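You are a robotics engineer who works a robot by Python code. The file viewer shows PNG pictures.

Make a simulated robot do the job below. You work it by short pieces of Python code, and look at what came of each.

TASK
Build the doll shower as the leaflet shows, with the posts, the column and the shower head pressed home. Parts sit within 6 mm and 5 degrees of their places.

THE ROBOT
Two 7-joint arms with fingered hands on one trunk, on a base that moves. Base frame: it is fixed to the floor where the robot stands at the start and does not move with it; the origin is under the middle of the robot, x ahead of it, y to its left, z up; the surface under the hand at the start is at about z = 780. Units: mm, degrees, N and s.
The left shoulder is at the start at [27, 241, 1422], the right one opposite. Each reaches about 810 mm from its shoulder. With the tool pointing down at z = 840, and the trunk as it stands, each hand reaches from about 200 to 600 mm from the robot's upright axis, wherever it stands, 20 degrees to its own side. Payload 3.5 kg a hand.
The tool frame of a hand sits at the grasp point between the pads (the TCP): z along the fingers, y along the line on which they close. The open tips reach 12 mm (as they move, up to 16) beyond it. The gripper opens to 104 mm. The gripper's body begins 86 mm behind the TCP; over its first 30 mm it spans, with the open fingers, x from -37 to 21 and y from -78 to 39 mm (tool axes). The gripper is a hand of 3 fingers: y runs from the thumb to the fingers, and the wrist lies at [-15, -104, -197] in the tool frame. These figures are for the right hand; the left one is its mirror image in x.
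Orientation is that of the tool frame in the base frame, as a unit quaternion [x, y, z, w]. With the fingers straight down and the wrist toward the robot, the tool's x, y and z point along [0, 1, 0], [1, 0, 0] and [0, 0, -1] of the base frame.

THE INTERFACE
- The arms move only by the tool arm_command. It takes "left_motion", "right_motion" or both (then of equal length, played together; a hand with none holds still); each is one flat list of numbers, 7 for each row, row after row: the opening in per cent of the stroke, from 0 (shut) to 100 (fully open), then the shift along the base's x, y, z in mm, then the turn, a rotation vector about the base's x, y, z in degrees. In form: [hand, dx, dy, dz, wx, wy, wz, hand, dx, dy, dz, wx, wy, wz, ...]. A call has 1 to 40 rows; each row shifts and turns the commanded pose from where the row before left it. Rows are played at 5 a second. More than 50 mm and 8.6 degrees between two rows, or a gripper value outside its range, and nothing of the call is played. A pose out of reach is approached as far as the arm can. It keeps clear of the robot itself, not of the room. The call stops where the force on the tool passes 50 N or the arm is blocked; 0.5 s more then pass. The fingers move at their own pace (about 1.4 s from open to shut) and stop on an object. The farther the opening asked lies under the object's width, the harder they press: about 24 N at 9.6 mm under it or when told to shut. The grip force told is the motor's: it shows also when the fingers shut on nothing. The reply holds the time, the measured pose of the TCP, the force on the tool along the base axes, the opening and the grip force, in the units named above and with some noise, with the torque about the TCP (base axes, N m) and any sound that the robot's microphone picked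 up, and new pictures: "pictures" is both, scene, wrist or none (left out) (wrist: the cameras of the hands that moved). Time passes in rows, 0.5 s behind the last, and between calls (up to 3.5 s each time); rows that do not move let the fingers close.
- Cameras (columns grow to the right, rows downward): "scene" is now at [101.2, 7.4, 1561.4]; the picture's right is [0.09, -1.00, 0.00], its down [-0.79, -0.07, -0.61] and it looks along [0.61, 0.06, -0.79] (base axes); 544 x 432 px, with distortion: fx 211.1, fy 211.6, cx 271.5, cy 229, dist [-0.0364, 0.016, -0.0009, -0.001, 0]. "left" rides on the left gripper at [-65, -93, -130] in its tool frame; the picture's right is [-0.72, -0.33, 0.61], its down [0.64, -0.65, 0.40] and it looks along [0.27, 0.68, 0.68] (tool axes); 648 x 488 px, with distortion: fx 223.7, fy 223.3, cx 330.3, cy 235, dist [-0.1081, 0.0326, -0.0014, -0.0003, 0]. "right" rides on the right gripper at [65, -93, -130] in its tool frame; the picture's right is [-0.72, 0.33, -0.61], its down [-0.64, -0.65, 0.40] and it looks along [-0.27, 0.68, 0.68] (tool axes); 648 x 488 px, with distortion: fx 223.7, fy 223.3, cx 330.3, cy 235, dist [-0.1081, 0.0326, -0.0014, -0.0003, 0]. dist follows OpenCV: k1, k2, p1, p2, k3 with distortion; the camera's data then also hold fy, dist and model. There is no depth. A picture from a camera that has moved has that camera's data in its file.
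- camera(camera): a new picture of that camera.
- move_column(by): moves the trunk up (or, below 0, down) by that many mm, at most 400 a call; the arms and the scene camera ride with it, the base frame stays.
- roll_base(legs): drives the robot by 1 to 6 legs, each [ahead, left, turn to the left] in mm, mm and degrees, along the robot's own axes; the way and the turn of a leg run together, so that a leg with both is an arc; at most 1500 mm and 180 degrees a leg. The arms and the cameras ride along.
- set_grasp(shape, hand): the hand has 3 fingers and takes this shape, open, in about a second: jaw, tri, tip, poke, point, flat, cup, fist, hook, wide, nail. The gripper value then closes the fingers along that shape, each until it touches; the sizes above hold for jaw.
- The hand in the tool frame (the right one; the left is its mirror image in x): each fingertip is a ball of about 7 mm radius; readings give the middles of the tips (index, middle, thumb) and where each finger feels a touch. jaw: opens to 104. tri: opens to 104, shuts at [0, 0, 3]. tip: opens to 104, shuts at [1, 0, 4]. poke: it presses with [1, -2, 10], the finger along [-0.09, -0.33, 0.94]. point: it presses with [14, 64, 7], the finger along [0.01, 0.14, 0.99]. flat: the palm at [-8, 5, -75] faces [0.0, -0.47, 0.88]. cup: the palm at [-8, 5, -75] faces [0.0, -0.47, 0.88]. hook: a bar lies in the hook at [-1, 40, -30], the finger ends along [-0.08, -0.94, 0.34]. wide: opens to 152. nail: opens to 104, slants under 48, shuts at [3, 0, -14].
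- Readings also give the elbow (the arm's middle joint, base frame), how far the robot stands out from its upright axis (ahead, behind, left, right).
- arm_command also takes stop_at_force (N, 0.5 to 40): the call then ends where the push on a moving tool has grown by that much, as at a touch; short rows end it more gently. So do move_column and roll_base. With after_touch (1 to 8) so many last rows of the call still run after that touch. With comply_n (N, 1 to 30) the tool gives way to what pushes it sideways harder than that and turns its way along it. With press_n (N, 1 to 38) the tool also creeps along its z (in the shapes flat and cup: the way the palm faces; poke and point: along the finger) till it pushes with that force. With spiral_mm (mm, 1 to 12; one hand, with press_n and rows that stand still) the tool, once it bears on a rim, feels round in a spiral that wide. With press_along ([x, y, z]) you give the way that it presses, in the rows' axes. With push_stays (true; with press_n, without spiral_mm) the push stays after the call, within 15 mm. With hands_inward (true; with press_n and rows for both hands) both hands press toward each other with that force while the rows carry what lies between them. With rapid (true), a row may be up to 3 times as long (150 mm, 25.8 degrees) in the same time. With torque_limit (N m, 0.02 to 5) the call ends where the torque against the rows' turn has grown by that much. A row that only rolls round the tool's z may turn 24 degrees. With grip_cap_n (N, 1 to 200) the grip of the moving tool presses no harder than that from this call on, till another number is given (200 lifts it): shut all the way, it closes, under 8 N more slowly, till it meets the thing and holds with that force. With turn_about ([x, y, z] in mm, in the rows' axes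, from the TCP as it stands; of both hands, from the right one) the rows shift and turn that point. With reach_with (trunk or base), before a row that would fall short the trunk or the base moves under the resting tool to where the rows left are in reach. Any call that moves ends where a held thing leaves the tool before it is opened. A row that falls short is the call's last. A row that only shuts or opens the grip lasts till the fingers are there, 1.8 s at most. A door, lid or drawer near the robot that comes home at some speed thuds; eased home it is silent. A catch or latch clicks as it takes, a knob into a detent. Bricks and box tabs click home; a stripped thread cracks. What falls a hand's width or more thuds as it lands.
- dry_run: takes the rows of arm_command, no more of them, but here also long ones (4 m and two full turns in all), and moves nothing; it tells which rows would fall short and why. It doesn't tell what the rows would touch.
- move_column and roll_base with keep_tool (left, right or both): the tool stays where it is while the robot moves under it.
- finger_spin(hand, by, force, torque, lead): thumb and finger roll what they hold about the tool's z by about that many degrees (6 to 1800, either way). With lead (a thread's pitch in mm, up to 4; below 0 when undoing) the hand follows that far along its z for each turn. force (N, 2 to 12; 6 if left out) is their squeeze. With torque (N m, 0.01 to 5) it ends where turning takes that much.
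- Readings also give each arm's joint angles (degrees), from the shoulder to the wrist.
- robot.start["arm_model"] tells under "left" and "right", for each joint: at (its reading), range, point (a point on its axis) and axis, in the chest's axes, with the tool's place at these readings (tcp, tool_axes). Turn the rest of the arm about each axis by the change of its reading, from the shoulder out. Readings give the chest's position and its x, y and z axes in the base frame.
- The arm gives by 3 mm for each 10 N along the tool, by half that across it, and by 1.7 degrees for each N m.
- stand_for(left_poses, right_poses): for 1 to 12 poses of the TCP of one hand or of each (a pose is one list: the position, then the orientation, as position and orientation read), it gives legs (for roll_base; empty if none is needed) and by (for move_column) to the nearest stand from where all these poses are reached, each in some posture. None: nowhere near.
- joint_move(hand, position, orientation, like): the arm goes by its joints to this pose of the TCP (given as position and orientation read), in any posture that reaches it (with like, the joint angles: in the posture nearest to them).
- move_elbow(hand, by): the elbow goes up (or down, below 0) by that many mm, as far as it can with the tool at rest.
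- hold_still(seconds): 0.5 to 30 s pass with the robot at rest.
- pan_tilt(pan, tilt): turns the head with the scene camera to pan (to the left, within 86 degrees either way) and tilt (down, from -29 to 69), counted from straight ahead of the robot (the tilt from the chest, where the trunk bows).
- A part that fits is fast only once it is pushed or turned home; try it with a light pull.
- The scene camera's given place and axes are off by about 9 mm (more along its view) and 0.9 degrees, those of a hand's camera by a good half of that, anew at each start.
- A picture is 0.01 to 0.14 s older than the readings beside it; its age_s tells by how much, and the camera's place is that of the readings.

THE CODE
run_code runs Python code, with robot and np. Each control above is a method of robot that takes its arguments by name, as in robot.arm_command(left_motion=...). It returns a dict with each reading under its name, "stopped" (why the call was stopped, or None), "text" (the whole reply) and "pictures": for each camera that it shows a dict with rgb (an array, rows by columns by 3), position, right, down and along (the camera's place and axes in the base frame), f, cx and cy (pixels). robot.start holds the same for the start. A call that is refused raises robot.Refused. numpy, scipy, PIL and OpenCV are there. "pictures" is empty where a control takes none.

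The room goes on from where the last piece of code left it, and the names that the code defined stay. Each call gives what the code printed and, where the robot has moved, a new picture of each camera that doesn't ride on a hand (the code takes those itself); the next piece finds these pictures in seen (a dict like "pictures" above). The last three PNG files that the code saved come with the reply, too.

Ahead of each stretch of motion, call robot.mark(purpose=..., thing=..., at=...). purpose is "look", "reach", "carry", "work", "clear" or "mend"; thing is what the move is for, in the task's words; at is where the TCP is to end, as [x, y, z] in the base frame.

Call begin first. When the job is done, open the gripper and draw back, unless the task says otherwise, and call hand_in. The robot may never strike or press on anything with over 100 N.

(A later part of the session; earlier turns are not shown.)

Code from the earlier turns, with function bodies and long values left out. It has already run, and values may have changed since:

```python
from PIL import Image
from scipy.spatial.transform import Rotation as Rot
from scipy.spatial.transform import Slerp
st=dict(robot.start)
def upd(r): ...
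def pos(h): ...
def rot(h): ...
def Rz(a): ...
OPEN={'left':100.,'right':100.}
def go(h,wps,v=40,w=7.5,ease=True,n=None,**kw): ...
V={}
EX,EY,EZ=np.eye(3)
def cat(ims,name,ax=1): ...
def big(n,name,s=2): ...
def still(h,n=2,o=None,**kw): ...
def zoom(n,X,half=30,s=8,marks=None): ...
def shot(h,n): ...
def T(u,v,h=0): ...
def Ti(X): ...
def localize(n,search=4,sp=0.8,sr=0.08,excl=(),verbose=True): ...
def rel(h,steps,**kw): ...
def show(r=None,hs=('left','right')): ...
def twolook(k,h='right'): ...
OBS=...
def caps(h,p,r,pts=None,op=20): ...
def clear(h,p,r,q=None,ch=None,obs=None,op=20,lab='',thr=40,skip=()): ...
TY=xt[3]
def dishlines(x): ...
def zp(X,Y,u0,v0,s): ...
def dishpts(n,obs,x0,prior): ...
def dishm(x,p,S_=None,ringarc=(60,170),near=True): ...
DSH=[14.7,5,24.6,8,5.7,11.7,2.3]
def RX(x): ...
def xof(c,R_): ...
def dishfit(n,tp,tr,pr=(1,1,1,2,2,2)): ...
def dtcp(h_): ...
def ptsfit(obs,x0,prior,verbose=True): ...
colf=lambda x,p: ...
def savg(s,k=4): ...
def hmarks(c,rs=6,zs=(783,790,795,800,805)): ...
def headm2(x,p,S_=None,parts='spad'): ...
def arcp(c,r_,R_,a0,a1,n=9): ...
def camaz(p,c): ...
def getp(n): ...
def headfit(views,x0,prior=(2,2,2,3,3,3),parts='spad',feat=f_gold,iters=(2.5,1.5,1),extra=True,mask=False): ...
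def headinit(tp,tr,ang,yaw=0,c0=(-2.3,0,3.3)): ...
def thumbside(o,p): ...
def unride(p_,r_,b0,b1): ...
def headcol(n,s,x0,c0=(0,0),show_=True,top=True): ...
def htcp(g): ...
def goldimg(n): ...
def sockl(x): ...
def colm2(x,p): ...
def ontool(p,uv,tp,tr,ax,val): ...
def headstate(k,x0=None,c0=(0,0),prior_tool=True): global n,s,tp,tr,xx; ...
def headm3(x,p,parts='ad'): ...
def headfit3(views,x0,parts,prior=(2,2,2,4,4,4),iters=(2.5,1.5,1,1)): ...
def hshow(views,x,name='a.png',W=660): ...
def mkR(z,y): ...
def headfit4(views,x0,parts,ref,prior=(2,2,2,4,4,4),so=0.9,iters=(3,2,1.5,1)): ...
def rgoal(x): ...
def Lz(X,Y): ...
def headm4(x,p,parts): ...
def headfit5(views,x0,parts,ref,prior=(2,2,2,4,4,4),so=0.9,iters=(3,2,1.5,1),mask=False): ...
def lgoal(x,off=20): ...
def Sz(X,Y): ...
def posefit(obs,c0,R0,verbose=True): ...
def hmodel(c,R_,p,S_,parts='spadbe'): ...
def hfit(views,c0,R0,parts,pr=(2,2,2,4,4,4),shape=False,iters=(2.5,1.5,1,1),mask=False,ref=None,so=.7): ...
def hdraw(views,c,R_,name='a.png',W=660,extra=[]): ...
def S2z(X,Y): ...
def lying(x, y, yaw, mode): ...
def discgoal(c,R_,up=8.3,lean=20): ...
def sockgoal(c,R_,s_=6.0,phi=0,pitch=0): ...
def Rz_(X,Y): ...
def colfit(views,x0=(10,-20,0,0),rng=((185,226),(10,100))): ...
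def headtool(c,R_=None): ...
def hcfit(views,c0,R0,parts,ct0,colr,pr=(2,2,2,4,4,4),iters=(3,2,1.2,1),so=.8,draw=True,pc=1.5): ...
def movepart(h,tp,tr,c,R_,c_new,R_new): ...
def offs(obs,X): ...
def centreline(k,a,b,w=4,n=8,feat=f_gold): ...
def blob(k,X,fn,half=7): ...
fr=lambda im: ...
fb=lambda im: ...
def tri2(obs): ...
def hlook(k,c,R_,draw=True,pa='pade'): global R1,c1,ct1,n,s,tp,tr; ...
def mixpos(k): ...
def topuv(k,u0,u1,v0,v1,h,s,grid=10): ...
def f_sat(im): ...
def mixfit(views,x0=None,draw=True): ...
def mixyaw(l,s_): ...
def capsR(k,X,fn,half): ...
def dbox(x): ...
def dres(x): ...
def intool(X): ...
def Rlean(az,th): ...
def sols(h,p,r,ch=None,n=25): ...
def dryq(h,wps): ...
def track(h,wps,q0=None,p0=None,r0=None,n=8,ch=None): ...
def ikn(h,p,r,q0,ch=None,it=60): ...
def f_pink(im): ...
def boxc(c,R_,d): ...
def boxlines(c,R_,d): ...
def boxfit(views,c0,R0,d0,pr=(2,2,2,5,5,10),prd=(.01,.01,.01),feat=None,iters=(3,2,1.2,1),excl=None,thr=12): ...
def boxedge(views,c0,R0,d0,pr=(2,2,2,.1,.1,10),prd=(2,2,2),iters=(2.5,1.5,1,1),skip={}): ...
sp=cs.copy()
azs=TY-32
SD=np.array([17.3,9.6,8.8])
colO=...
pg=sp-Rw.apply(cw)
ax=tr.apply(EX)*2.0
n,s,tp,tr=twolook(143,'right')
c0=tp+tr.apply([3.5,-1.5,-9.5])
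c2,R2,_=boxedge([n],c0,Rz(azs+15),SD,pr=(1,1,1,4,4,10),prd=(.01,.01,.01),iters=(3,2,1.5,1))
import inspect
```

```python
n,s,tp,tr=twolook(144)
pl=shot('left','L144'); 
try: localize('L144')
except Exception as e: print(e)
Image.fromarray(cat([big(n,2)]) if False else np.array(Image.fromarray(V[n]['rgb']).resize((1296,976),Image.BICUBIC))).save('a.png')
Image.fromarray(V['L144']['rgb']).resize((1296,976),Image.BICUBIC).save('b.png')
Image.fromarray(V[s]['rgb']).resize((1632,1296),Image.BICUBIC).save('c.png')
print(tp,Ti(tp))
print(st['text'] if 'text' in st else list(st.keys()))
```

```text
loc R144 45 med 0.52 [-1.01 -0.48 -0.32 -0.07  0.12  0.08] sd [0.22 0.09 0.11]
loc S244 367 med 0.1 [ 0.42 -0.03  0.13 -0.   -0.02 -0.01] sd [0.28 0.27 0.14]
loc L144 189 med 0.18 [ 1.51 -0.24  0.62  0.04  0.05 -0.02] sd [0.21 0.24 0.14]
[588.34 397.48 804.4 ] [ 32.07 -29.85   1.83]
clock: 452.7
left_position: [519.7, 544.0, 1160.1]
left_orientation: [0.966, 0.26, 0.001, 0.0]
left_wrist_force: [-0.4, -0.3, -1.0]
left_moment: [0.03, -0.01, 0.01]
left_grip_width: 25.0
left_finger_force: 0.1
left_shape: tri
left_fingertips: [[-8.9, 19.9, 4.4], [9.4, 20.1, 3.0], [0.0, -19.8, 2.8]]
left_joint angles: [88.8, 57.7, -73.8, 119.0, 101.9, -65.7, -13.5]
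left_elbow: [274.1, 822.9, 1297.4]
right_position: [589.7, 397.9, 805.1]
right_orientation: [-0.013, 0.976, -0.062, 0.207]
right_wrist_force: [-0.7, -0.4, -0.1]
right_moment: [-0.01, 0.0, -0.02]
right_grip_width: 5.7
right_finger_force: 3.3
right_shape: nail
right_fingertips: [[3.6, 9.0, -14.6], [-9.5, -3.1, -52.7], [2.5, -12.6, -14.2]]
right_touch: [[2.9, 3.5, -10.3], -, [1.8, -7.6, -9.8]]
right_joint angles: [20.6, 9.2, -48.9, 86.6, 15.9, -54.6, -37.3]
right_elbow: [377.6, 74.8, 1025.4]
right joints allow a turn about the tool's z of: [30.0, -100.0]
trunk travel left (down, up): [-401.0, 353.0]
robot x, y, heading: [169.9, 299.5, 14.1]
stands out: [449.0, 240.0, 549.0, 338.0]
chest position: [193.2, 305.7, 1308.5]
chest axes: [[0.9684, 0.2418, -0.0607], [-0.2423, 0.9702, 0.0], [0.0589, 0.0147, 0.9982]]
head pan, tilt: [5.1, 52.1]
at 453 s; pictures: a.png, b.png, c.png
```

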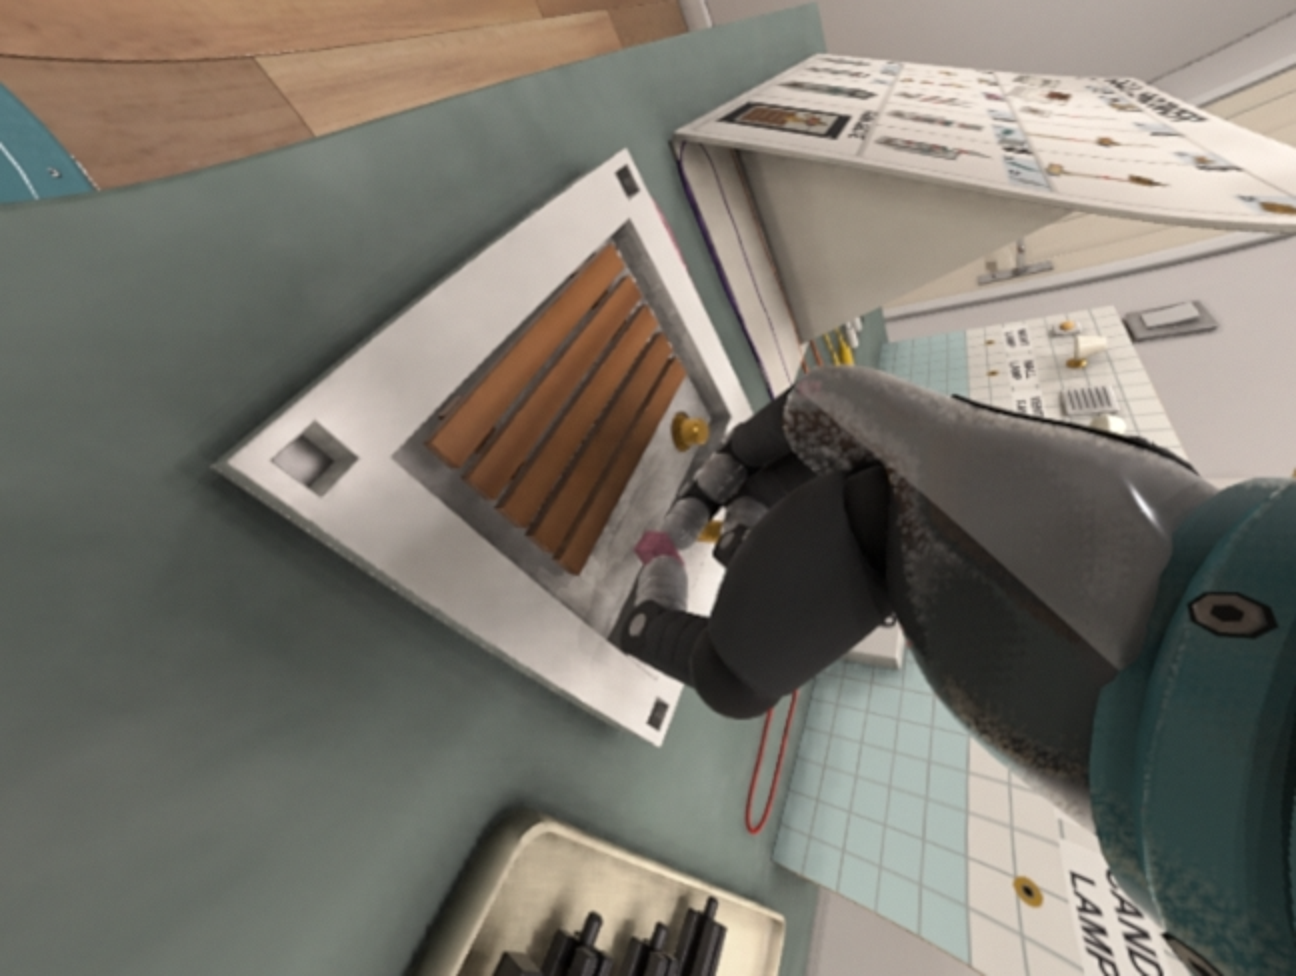

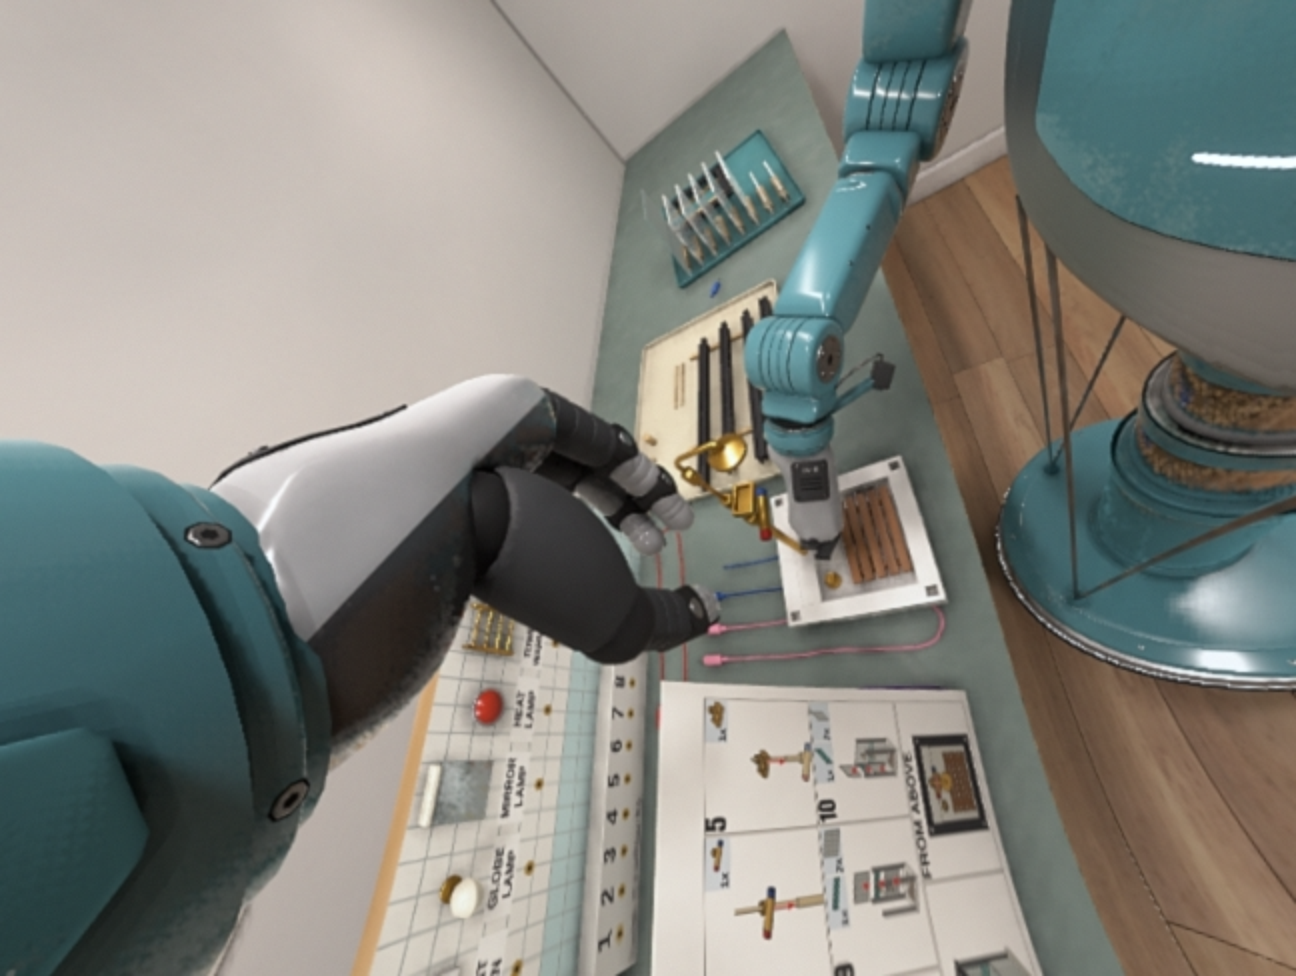

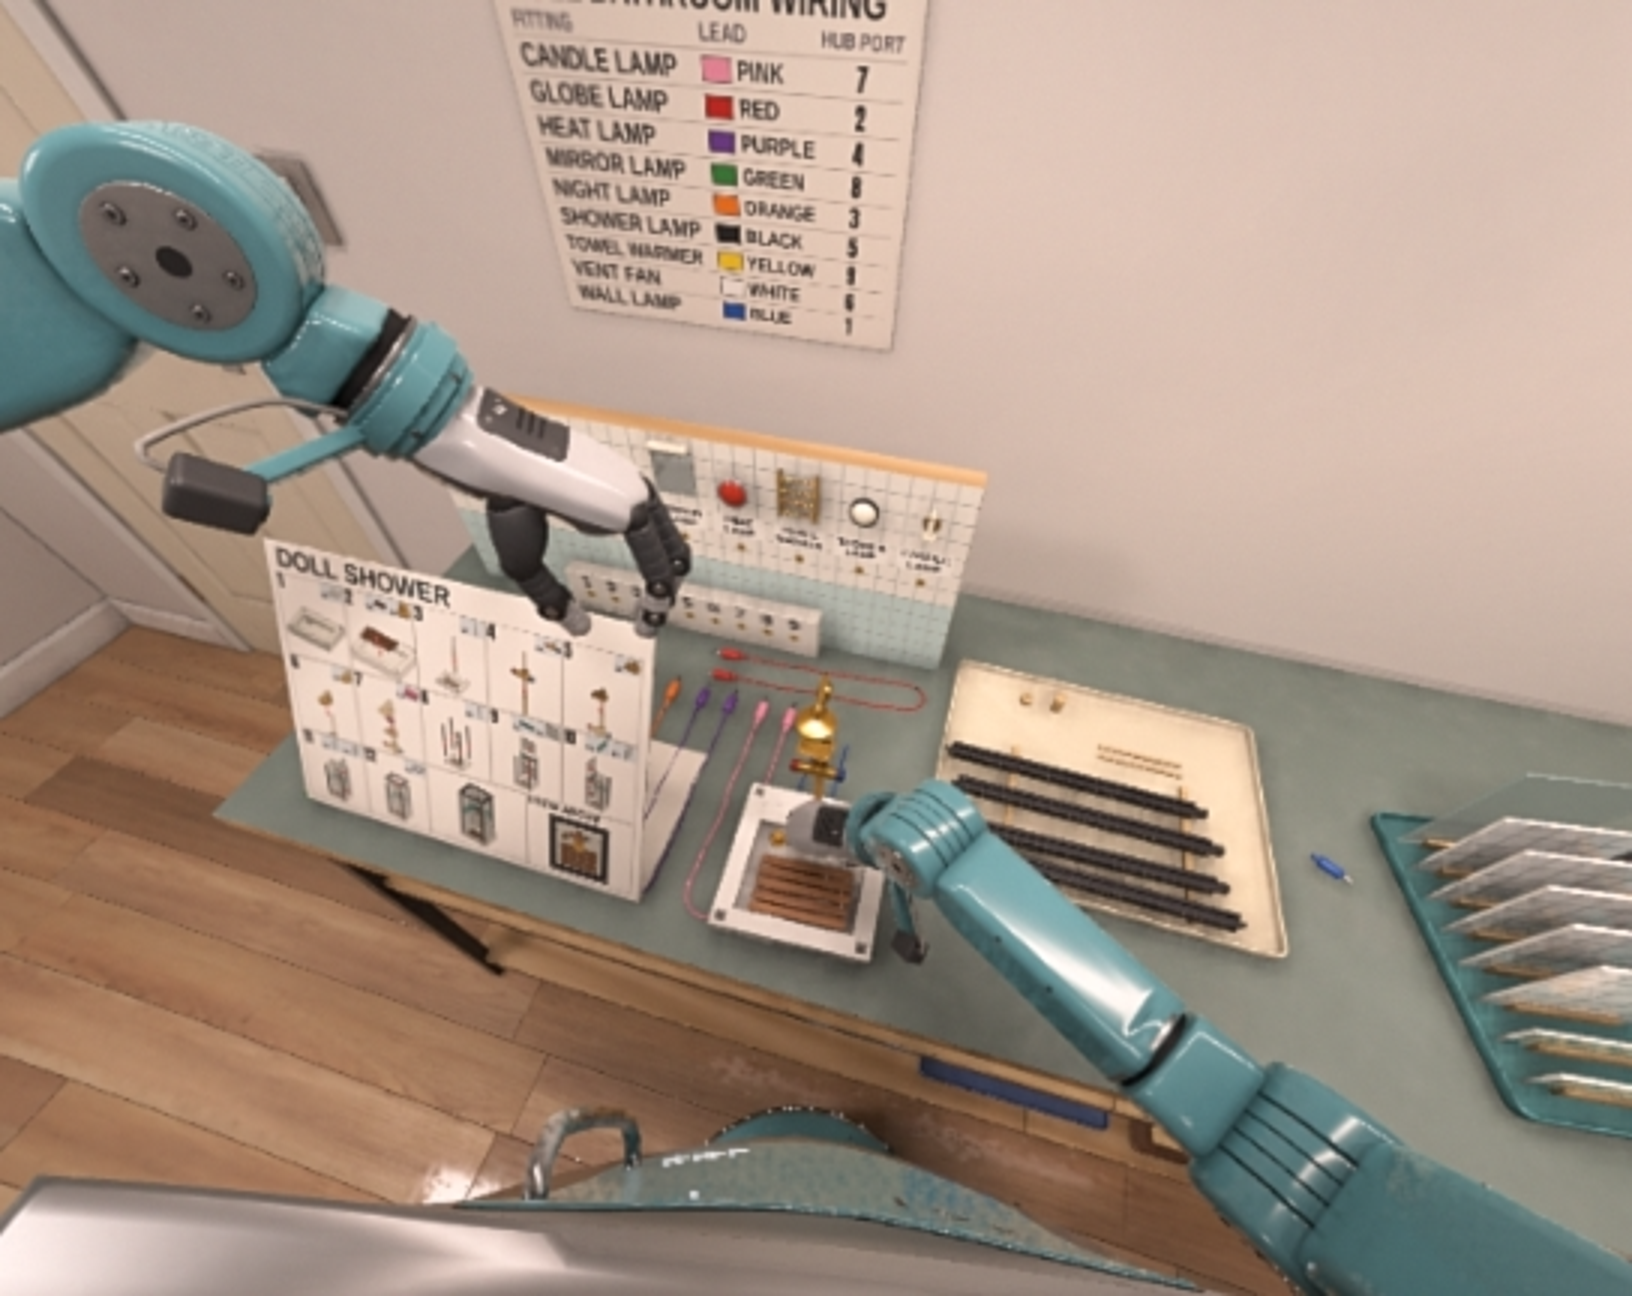

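```python
print(sorted([k for k in V if k[0]=='R' and int(k[1:])>128],key=lambda k:int(k[1:])))
print(c2,Ti(c2),R2.as_matrix().round(3),SD)
c3,R3,d3=boxedge(['R144'],c2,R2,np.array(SD),pr=(1,1,1,5,5,5),prd=(.3,.3,.3))
print(c3,Ti(c3),R3.as_matrix().round(3),d3, tr.inv().apply(c3-tp))
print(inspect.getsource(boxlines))
Image.fromarray(cat([zoom('R144',c3,22,16),zoom('R144',c3,22,16,marks=boxlines(c3,R3,d3))])).save('a.png')
print(DSH)
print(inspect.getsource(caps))
```

```text
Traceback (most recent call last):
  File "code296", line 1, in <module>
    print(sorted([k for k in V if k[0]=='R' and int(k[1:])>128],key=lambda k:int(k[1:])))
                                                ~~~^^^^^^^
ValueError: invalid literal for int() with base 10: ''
at 453 s; pictures: none, as the robot has not moved
```

```python
print([k for k in V][-45:])
print(c2,Ti(c2),R2.as_matrix().round(3),SD)
c3,R3,d3=boxedge(['R144'],c2,R2,np.array(SD),pr=(1,1,1,5,5,5),prd=(.3,.3,.3))
print(c3,Ti(c3),R3.as_matrix().round(3),d3, tr.inv().apply(c3-tp))
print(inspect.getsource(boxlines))
Image.fromarray(cat([zoom('R144',c3,22,16),zoom('R144',c3,22,16,marks=boxlines(c3,R3,d3))])).save('a.png')
print(DSH)
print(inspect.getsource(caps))
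```

```text
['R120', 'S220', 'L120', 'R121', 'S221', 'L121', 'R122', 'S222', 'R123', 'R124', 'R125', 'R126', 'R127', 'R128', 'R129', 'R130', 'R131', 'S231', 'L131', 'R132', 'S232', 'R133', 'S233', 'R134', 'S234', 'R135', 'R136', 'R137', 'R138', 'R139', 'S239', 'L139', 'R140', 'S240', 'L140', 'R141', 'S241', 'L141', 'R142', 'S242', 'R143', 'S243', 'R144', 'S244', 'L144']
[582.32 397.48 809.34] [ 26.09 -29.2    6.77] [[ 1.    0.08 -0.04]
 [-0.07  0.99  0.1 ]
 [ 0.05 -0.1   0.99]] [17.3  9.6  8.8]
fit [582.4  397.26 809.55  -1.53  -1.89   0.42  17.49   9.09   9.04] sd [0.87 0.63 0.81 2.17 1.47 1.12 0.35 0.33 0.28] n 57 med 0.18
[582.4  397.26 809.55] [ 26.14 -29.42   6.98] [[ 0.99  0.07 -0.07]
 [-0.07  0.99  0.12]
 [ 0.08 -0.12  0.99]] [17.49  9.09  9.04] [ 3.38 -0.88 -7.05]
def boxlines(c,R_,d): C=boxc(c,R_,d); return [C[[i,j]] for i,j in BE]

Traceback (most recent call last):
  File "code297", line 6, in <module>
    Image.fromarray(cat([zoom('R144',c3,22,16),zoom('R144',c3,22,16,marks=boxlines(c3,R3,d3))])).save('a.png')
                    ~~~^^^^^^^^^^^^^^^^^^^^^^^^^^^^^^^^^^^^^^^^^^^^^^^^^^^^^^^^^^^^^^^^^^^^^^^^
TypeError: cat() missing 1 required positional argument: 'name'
at 453 s; pictures: none, as the robot has not moved
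```

```python
cat([zoom('R144',c3,22,16),zoom('R144',c3,22,16,marks=boxlines(c3,R3,d3))],'a.png')
print(DSH)
```

```text
[14.7, 5, 24.6, 8, 5.7, 11.7, 2.3]
at 453 s; pictures: a.png
```

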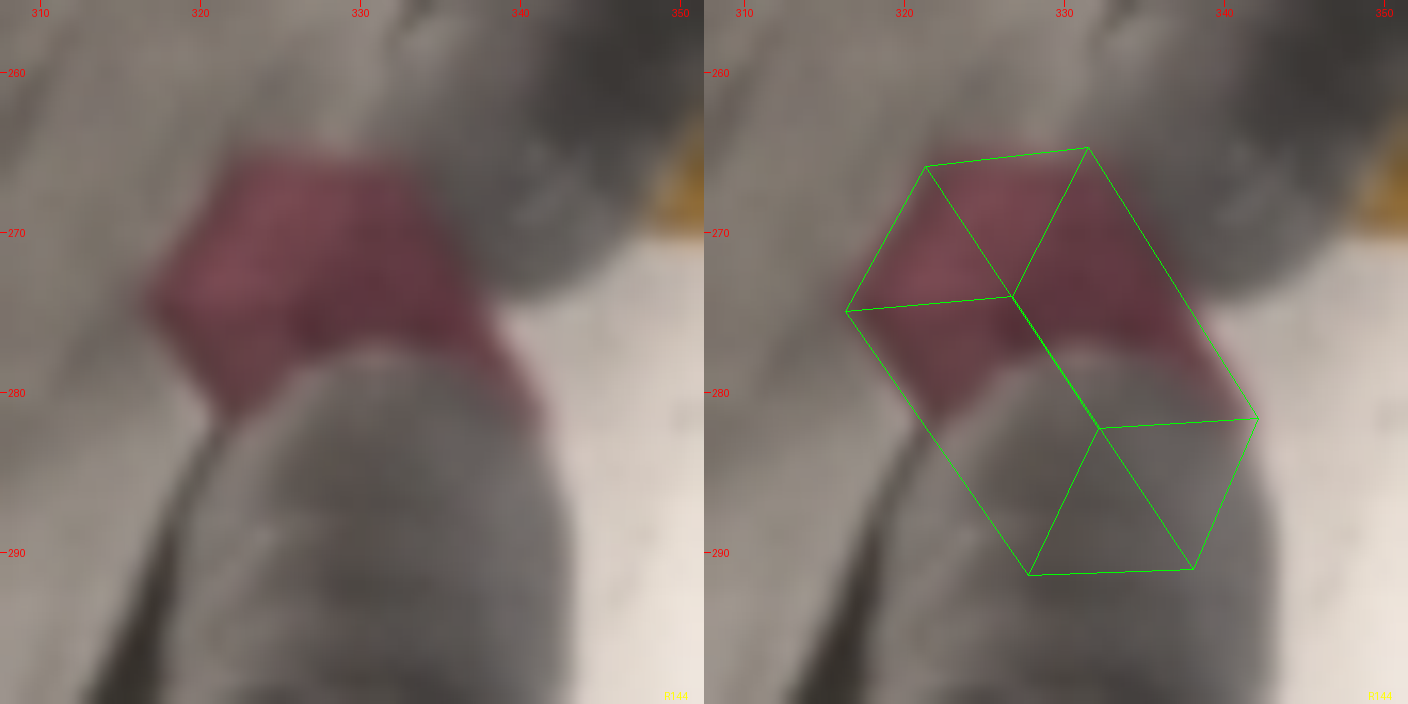

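```python
c3=(c2+c3)/2; R3=Slerp([0,1],Rot.concatenate([R2,R3]))(.5)
cs=tr.inv().apply(c3-tp); Rs=tr.inv()*R3
off=pos('right')-tp; print('reading - vision',off)
Rt=Rz(TY-90)*Rs.inv()
print(Rt.as_matrix().round(2))
for u0 in (5,10,15,20):
    p=T(u0,-71.5,4.6)-Rt.apply(cs); print(u0,p); clear('right',p,Rt,obs={'col':colO},op=10,thr=60)
u0=15
pT=T(u0,-71.5,4.6)-Rt.apply(cs)
r0=rot('right'); sl=Slerp([0,1],Rot.concatenate([r0,Rt]))
p0=pos('right')
wp=[(p0+[-4,-8,3],r0),(T(10,-55,13)-sl(.3).apply(cs),sl(.3)),(T(8,-70,13)-sl(.7).apply(cs),sl(.7)),(pT+[0,0,5],Rt)]
for p,r in wp: clear('right',p,r,obs={'col':colO},op=10,thr=60)
q=track('right',wp); print(dryq('right',wp))
# end pinch
Re=Rlean(TY,60); pe=T(u0,-71.5,5)-Re.apply([1,0,4]); 
q=track('right',[(pT+[-30,-20,60],Rt),(pe-Re.apply([0,0,40]),Re),(pe,Re)],q0=q,p0=pT,r0=Rt); clear('right',pe,Re,q=q,op=30,obs={**OBS,'col':colO},thr=60)
for th in (45,50,55,60,65):
    Re=Rlean(TY,th); pe=T(u0,-71.5,5)-Re.apply([1,0,4]); print(th); clear('right',pe,Re,op=30,obs={'col':colO},thr=60); clear('right',T(35,0,183)-Re.apply([1,0,4]),Re,op=20,obs={'disc':colO[colO[:,2]>1030]},thr=60)
```

```text
reading - vision [0. 0. 0.]
[[-0.17  0.98  0.05]
 [ 0.92  0.18 -0.35]
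 [-0.35 -0.01 -0.94]]
5 [567.6  347.67 801.84]
   clear  ['col-palm1 26'] lowest index2 816
10 [572.57 348.21 801.84]
   clear  ['col-palm1 23'] lowest index2 816
15 [577.55 348.75 801.84]
   clear  ['col-palm1 22'] lowest index2 816
20 [582.52 349.29 801.84]
   clear  ['col-palm1 19'] lowest index2 816
   clear  ['col-middle 13'] lowest index2 817
   clear  ['col-palm2 21'] lowest index2 822
   clear  ['col-palm2 21'] lowest index2 823
   clear  ['col-palm1 18'] lowest index2 821
    [584. 389. 807.] [ 25.  14. -57.  89.  17. -53. -29.] e 0 elb [ 402.   57. 1035.]
    [575. 368. 811.] [ 18.  12. -55.  94.  -5. -61.  -1.] e 0 elb [ 368.   58. 1021.]
    [572. 350. 810.] [ 15.   5. -54.  91. -24. -75.  29.] e 0 elb [ 345.   91. 1014.]
    [578. 349. 807.] [ 17.  -2. -52.  81. -31. -85.  50.] e 0 elb [ 349.  132. 1020.]
every row is in reach
    [548. 329. 862.] [  8.  -3. -47. 100. -38. -93.  38.] e 0 elb [ 306.  122. 1010.]
    [538. 350. 830.] [ 13.  30. -73. 101. -52. -36.  11.] e 0 elb [ 351.  -32. 1036.]
    [573. 354. 810.] [ 12.  26. -66.  93. -53. -27.  11.] e 0 elb [ 349.  -15. 1030.]
   clear  ['column-index 53', 'posts-thumb 59', 'col-index 52'] lowest cam 795
45
   clear  ['col-index 53'] lowest index2 815
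   clear  ['disc-middle 3'] lowest index2 993
50
   clear  ['col-index 52'] lowest index2 813
   clear  ['disc-middle 6'] lowest index2 991
55
   clear  ['col-index 52'] lowest cam 808
   clear  ['disc-middle 9'] lowest cam 986
60
   clear  ['col-index 52'] lowest cam 795
   clear  ['disc-middle 13'] lowest cam 973
65
   clear  ['col-index 52'] lowest cam 781
   clear  ['disc-middle 17'] lowest cam 959
at 453 s; pictures: scene
```

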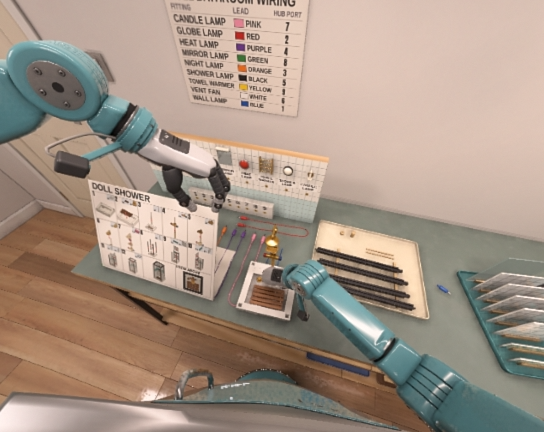

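```python
u0=17
pT=T(u0,-71.5,4.6)-Rt.apply(cs)
wp=[(p0+[-4,-8,3],r0,0,5),(T(12,-55,13)-sl(.3).apply(cs),sl(.3),0),(T(12,-69,13)-sl(.7).apply(cs),sl(.7),0),(pT+[0,0,5],Rt,0)]
robot.mark(purpose='mend',thing='soap',at=[float(x) for x in pT])
r=go('right',wp,v=9,w=4.5)
print(r['text'][:200])
n,s,tp,tr=twolook(145)
cg=tp+tr.apply(cs); Rg=tr*Rs
c4,R4,d4=boxedge([n],cg,Rg,np.array(SD),pr=(1,1,1,5,5,5),prd=(.3,.3,.3))
print(Ti(cg),Ti(c4),(Rz(-TY)*R4).as_matrix().round(2),tr.inv().apply(c4-tp))
rim=[np.array([T(-40,v,0),T(60,v,0)]) for v in (-61,-82.3)]
cat([zoom(n,c4,45,8),zoom(n,c4,45,8,marks=boxlines(c4,R4,d4)+rim)],'a.png')
```

```text
t 457.4 stopped None
right [580.5 347.4 807. ] rv [-20.89  -1.14  10.36] F [-0.3, -0.6, -1.2] M [0.0, -0.02, -0.01] w 4.9 gf 2.2 J [19.0, -1.5, -53.6, 80.8, -29.1, -85.9, 50.4]
  touch right [[2.1, 3.1, -9.0], None, [1.6, -6.5, -10.4]] tips [[4.1, 7.4, -12.4], [-9.5, -3.1, -54.4], [2.5, -12.6, -14.2]]
clock: 457.4
left_position: [519.6, 544.0, 1160.1]
left_orientation: [0.966, 0.26, 0.001, 0.0]
left_wrist_force: [0.4, 0.8, 0.3]
left_moment: [0.0, -0.03, 0.02]
left_grip_width: 25.0
left_finger_force
loc R145 61 med 0.19 [-1.66 -0.34 -0.22  0.01  0.05  0.08] sd [0.07 0.14 0.05]
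loc S245 320 med 0.09 [ 0.04  0.06  0.01  0.   -0.   -0.  ] sd [0.32 0.28 0.15]
fit [578.27 354.99 811.37   2.39  -4.6    3.43  17.17   9.07   9.47] sd [0.96 0.77 0.87 1.42 1.67 1.12 0.35 0.21 0.28] n 58 med 0.16
[ 17.88 -70.92   9.43] [ 17.49 -71.     8.8 ] [[ 0.06  0.99 -0.08]
 [-1.    0.06 -0.03]
 [-0.03  0.08  1.  ]] [ 3.63 -1.15 -6.37]
at 457 s; pictures: scene, a.png
```

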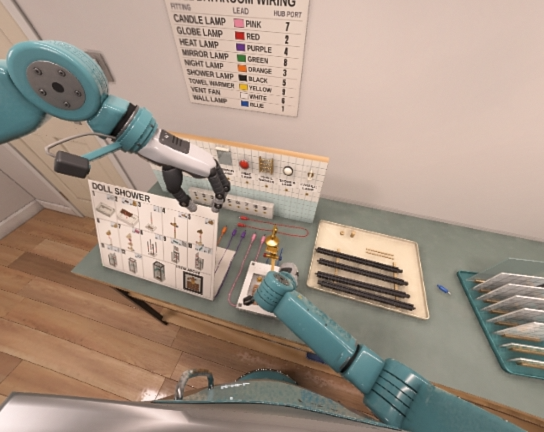

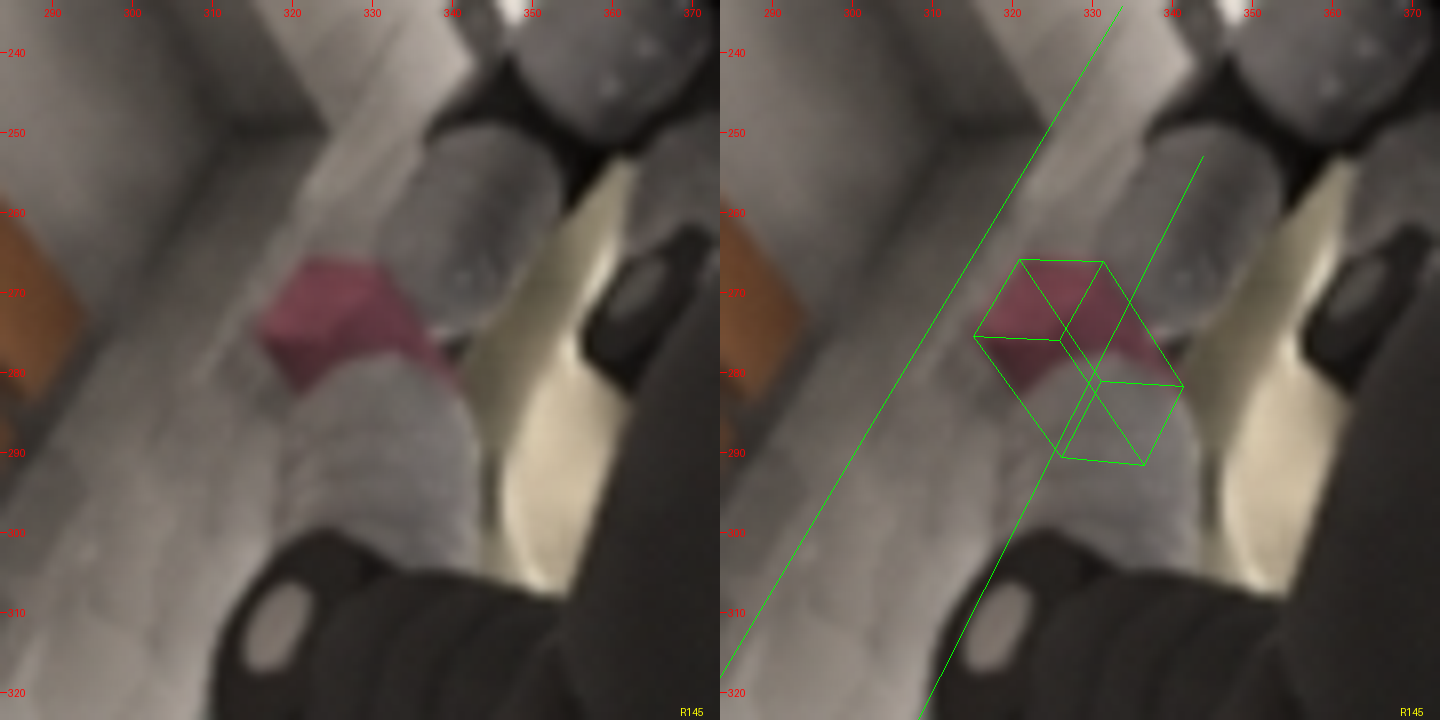

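```python
d=T(17.5,-71.6,4.3)-c4; print(d)
rel('right',[d*.5,d*.5,(0,0,0)])
r=still('right',3,o=18)
n,s,tp,tr=twolook(146)
c5,R5,d5=boxedge([n],T(17.5,-71.6,4.5),Rz(TY-88),np.array(SD),pr=(1,1,.3,.5,.5,5),prd=(.5,.5,.5))
print(Ti(c5),(Rz(-TY)*R5).as_matrix().round(2),d5)
cat([zoom(n,c5,45,8),zoom(n,c5,45,8,marks=boxlines(c5,R5,d5)+rim)],'a.png')
```

```text
[ 0.07 -0.59 -4.5 ]
t 458.1 stopped None
right [582.3 347.8 804. ] rv [-20.89  -1.14  10.36] F [-0.4, 0.3, 0.0] M [-0.03, 0.0, 0.01] w 4.6 gf 3.7 J [18.9, -1.6, -53.6, 80.0, -29.3, -85.2, 50.7]
  touch right [[2.4, 2.4, -8.8], None, [1.9, -6.6, -9.7]] tips [[4.1, 7.4, -12.4], [-9.5, -3.1, -54.4], [2.5, -12.6, -14.2]]
t 459.7 stopped None
right [582.2 347.8 804. ] rv [-20.89  -1.14  10.36] F [-0.2, 0.0, -0.1] M [0.03, 0.0, -0.01] w 18.4 gf 0.1 J [18.9, -1.6, -53.6, 80.0, -29.3, -85.2, 50.7]
loc R146 64 med 0.21 [-0.09 -0.45  0.78 -0.07 -0.05 -0.08] sd [0.06 0.13 0.05]
loc S246 321 med 0.09 [ 0.17  0.05  0.01  0.   -0.01 -0.  ] sd [0.31 0.28 0.15]
fit [579.09 354.83 807.1    0.89   0.13   3.66  17.37   9.33   9.  ] sd [0.44 0.36 0.38 1.48 0.66 1.34 0.42 0.2  0.21] n 61 med 0.14
[ 18.29 -71.25   4.53] [[ 0.1   1.    0.  ]
 [-0.99  0.1  -0.02]
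 [-0.02  0.    1.  ]] [17.37  9.33  9.  ]
at 460 s; pictures: scene, a.png
```

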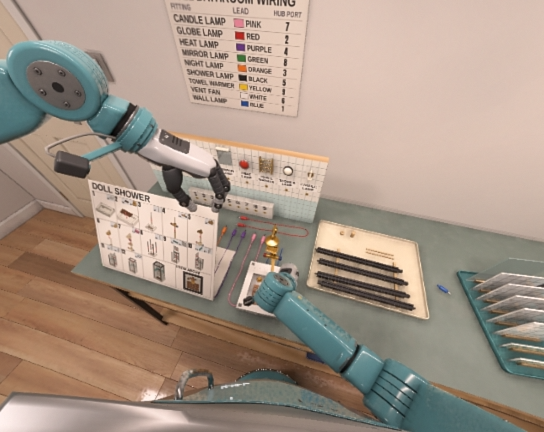

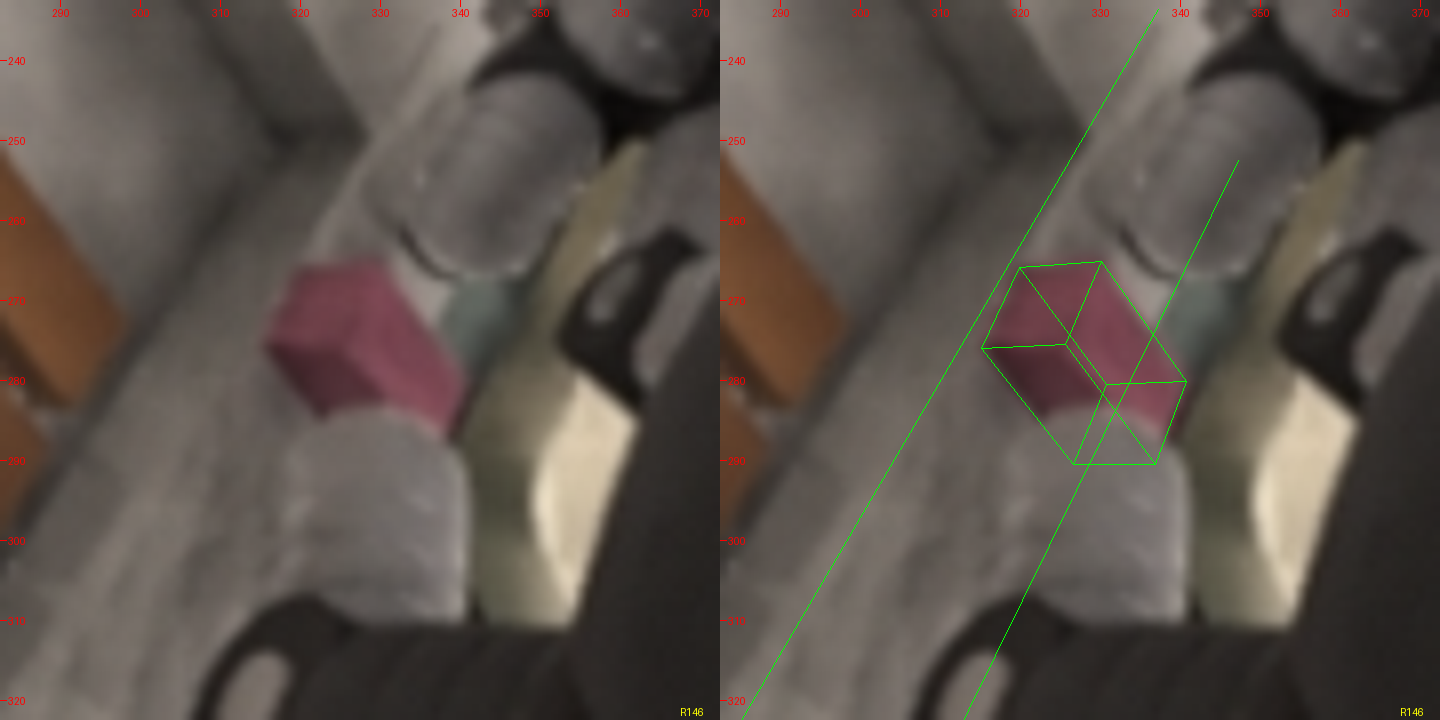

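```python
yawS=np.degrees(np.arctan2(*(R5.as_matrix()[1::-1,1]))); print(yawS, yawS-TY)
Re=Rlean(yawS,60); pe=T(18.3,-71.3,5)-Re.apply([1,0,4])
r0=rot('right'); p0=pos('right'); sl=Slerp([0,1],Rot.concatenate([r0,Re]))
pp=pe-Re.apply([0,0,38])+[0,0,6]
wp=[(p0+[-2,0,22],r0,18),(T(0,-76,38),sl(.45),30),(pp,Re,40)]
for p,r,_ in wp: clear('right',p,r,obs={'col':colO},op=40,thr=60)
clear('right',pp,Re,obs={**OBS,'col':colO},op=104,thr=60)
q=track('right',wp); t=dryq('right',wp); print(t)
if 'every row' in t:
    robot.mark(purpose='reach',thing='soap',at=[float(x) for x in pe])
    go('right',wp,v=20,w=7.5)
    upd(robot.set_grasp(shape='tip',hand='right')); OPEN['right']=100; show(hs=['right'])
    n,s,tp,tr=twolook(147)
    cat([zoom(n,c5,60,6),zoom(n,c5,60,6,marks=boxlines(c5,R5,d5)+rim)],'a.png')
```

```text
11.833952112388335 5.663038771032124
   clear  ['col-palm1 4'] lowest index2 839
   clear  ['col-palm2 39'] lowest index2 852
   clear  [] lowest cam 820
   clear  [] lowest cam 820
    [578. 350. 825.] [ 18.  -2. -53.  85. -30. -89.  48.] e 0 elb [ 355.  131. 1021.]
    [561. 348. 841.] [ 11.  13. -64. 100. -41. -68.  27.] e 0 elb [ 333.   47. 1012.]
    [544. 347. 835.] [ 15.  33. -73. 103. -48. -30.   9.] e 0 elb [ 365.  -47. 1047.]
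every row is in reach
t 463.3 stopped None
right [545.8 346.2 835.9] rv [-42.73 -52.71  91.31] F [0.3, -0.5, 0.9] M [0.0, 0.01, 0.02] w 40.8 gf 0.1 J [28.7, 35.3, -90.6, 103.1, -50.5, -38.7, 22.6]
t 464.2 stopped None
right [545.6 346.1 835.7] rv [-42.74 -52.54  91.35] F [0.2, -0.1, 0.5] M [0.02, -0.02, -0.01] w 92.8 gf 0.1 J [28.7, 35.3, -90.6, 103.1, -50.4, -38.8, 22.7]
loc R147 67 med 0.16 [-0.18 -0.72 -0.55 -0.15  0.05 -0.01] sd [0.1  0.17 0.39]
loc S247 365 med 0.1 [ 0.32  0.02  0.11  0.   -0.02 -0.01] sd [0.29 0.27 0.14]
at 466 s; pictures: scene, a.png
```

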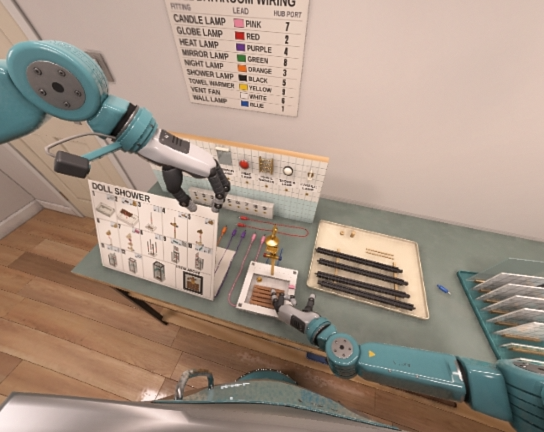

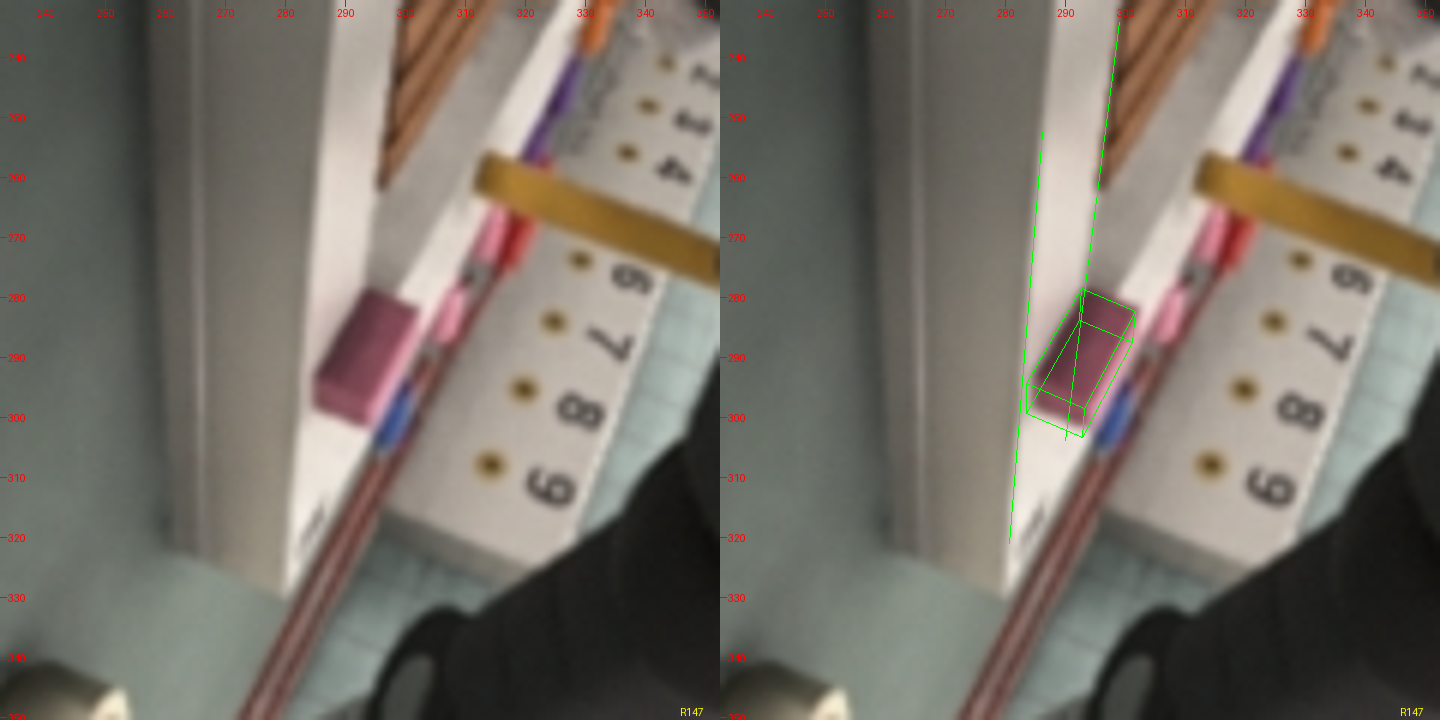

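```python
c6,R6,d6=boxedge(['R146','R147'],c5,R5,d5,pr=(1,1,.5,.3,.3,5),prd=(1,1,1))
print(Ti(c6),(Rz(-TY)*R6).as_matrix().round(2),d6)
pl=shot('left','L147'); localize('L147')
for k in ('L141','L144','L147'):
    try: print(k,mixpos(k))
    except Exception as e: print(k,e)
cat([zoom('R146',c6,25,10,marks=boxlines(c6,R6,d6)),zoom(n,c6,25,10,marks=boxlines(c6,R6,d6))],'a.png')
cat([zoom('L144',T(40,0,160),50,8),zoom('L147',T(40,0,160),50,8)],'b.png')
print(st['right_fingertips'])
```

```text
fit [578.42 355.35 807.59   0.02   0.06  -1.3   16.97   9.28   9.01] sd [0.1  0.08 0.07 0.34 0.39 0.79 0.15 0.17 0.12] n 118 med 0.13
[ 17.68 -70.66   5.02] [[ 0.08  1.    0.  ]
 [-1.    0.08 -0.02]
 [-0.02 -0.    1.  ]] [16.97  9.28  9.01]
loc L147 182 med 0.18 [ 1.46 -0.29  0.72  0.02  0.05 -0.03] sd [0.21 0.24 0.14]
L141 %d format: a real number is required, not str
L144 %d format: a real number is required, not str
L147 %d format: a real number is required, not str
[[-0.3, 55.5, 2.3], [-9.0, -3.4, -47.1], [1.8, -57.9, 1.5]]
at 468 s; pictures: a.png, b.png
```

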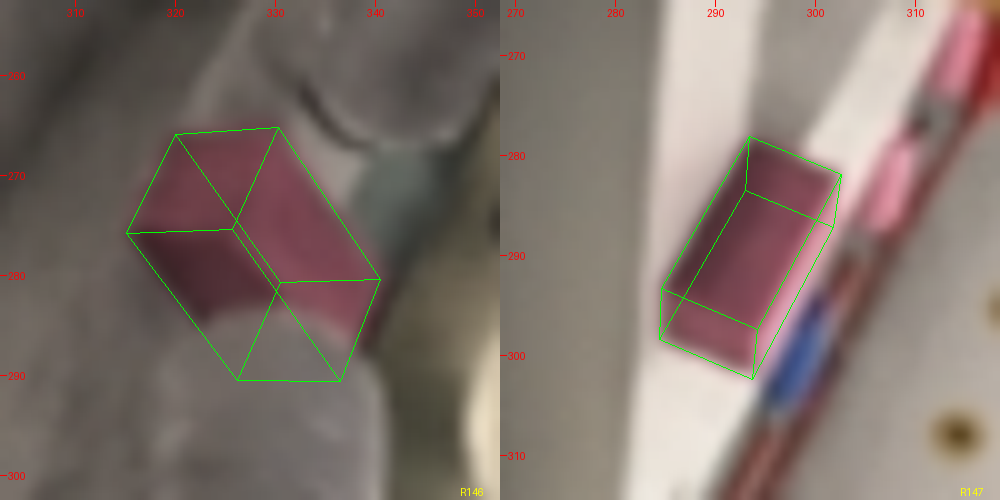

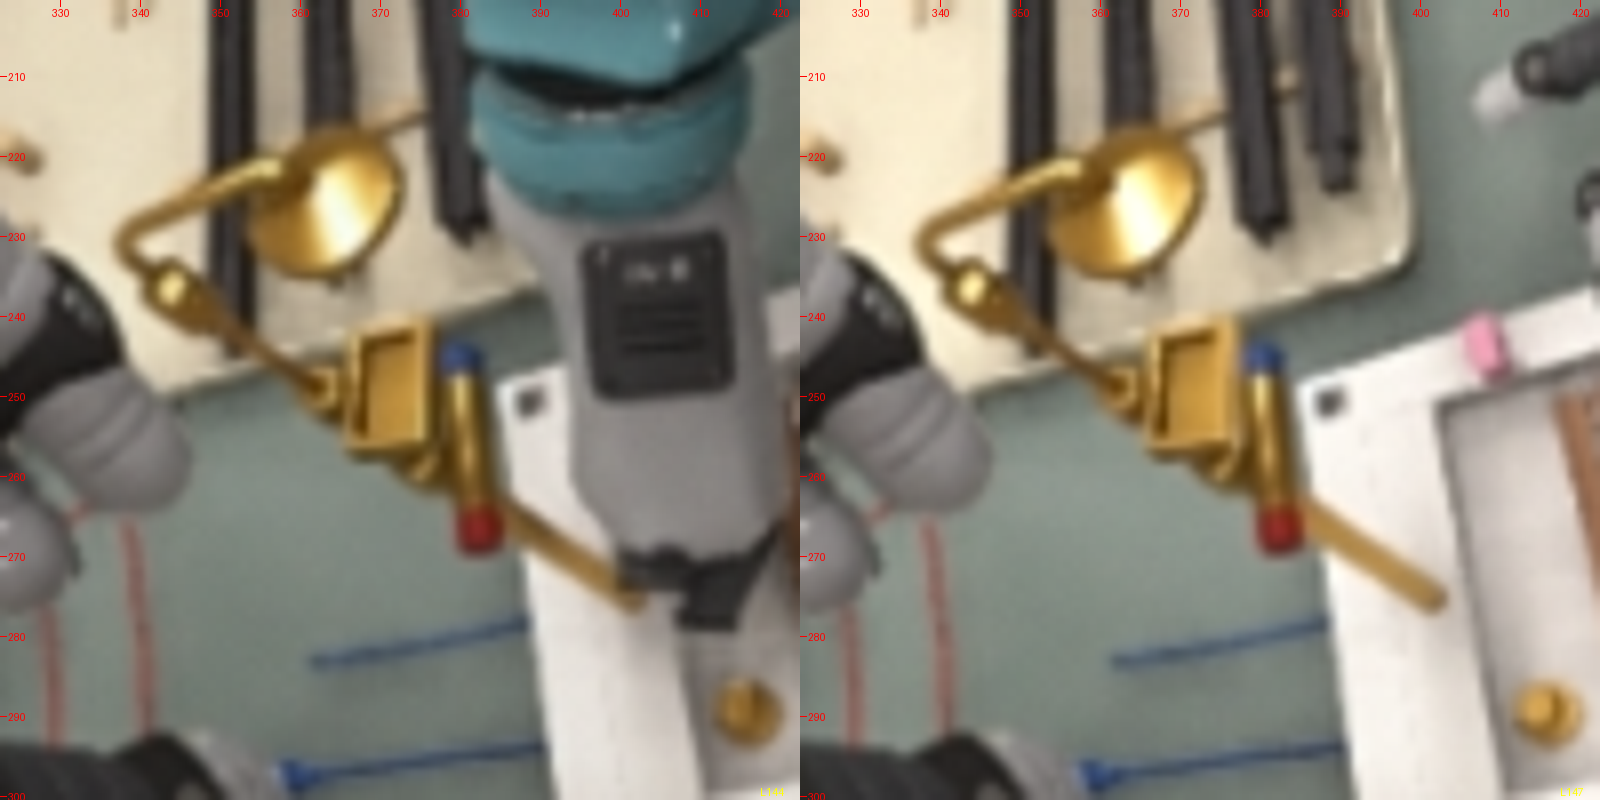

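```python
yawS=TY+4.6; Re=Rlean(yawS,60); pe=c6+[0,0,.3]-Re.apply([1,0,4])
print('offset',pos('right')-tp)
go('right',[(pe-Re.apply([0,0,18])+[0,0,6],Re,40,7),(pe+[0,0,5],Re,29,7)],v=8,grip_cap_n=7)
still('right',1)
n,s,tp,tr=twolook(148)
tips=[tp+tr.apply(x) for x in st['right_fingertips']]
print(st['right_fingertips'],[Ti(x) for x in tips])
c7,R7,d7=boxedge([n],c6,R6,d6,pr=(1,1,1,.3,.3,2),prd=(.1,.1,.1)); print(Ti(c7),tr.inv().apply(c7-tp))
cat([zoom(n,c6,45,8),zoom(n,c6,45,8,marks=boxlines(c7,R7,d7)+rim+tips)],'a.png')
```

```text
offset [0. 0. 0.]
t 472.1 stopped None
right [576.  354.8 816.7] rv [-43.   -52.2   90.51] F [-0.4, -0.4, -0.4] M [0.0, -0.03, -0.02] w 30.7 gf 0.1 J [30.3, 31.7, -89.3, 94.4, -52.3, -34.9, 27.5]
t 472.4 stopped None
right [575.9 354.8 816.7] rv [-42.92 -52.12  90.54] F [-0.4, 0.3, -0.1] M [0.0, -0.03, 0.01] w 31.2 gf 0.0 J [30.3, 31.7, -89.3, 94.5, -52.3, -34.9, 27.5]
loc R148 44 med 0.09 [-0.    0.29  1.08 -0.01  0.03  0.02] sd [0.34 0.5  0.49]
loc S248 367 med 0.1 [ 0.27 -0.    0.05  0.   -0.01 -0.01] sd [0.29 0.27 0.14]
[[0.5, 22.8, 3.7], [-8.5, -4.0, -47.5], [0.0, -22.6, 2.9]] [array([ 15.98, -46.57,  11.49]), array([-21.45, -76.55,  44.97]), array([ 19.24, -91.86,  12.29])]
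fit [579.08 355.69 808.09  -2.25   2.33   0.98  16.92   9.25   9.01] sd [0.9  0.8  0.13 0.58 1.18 1.6  0.14 0.14 0.1 ] n 68 med 0.12
[ 18.38 -70.39   5.52] [ 5.43 -1.14  7.08]
at 472 s; pictures: scene, a.png
```

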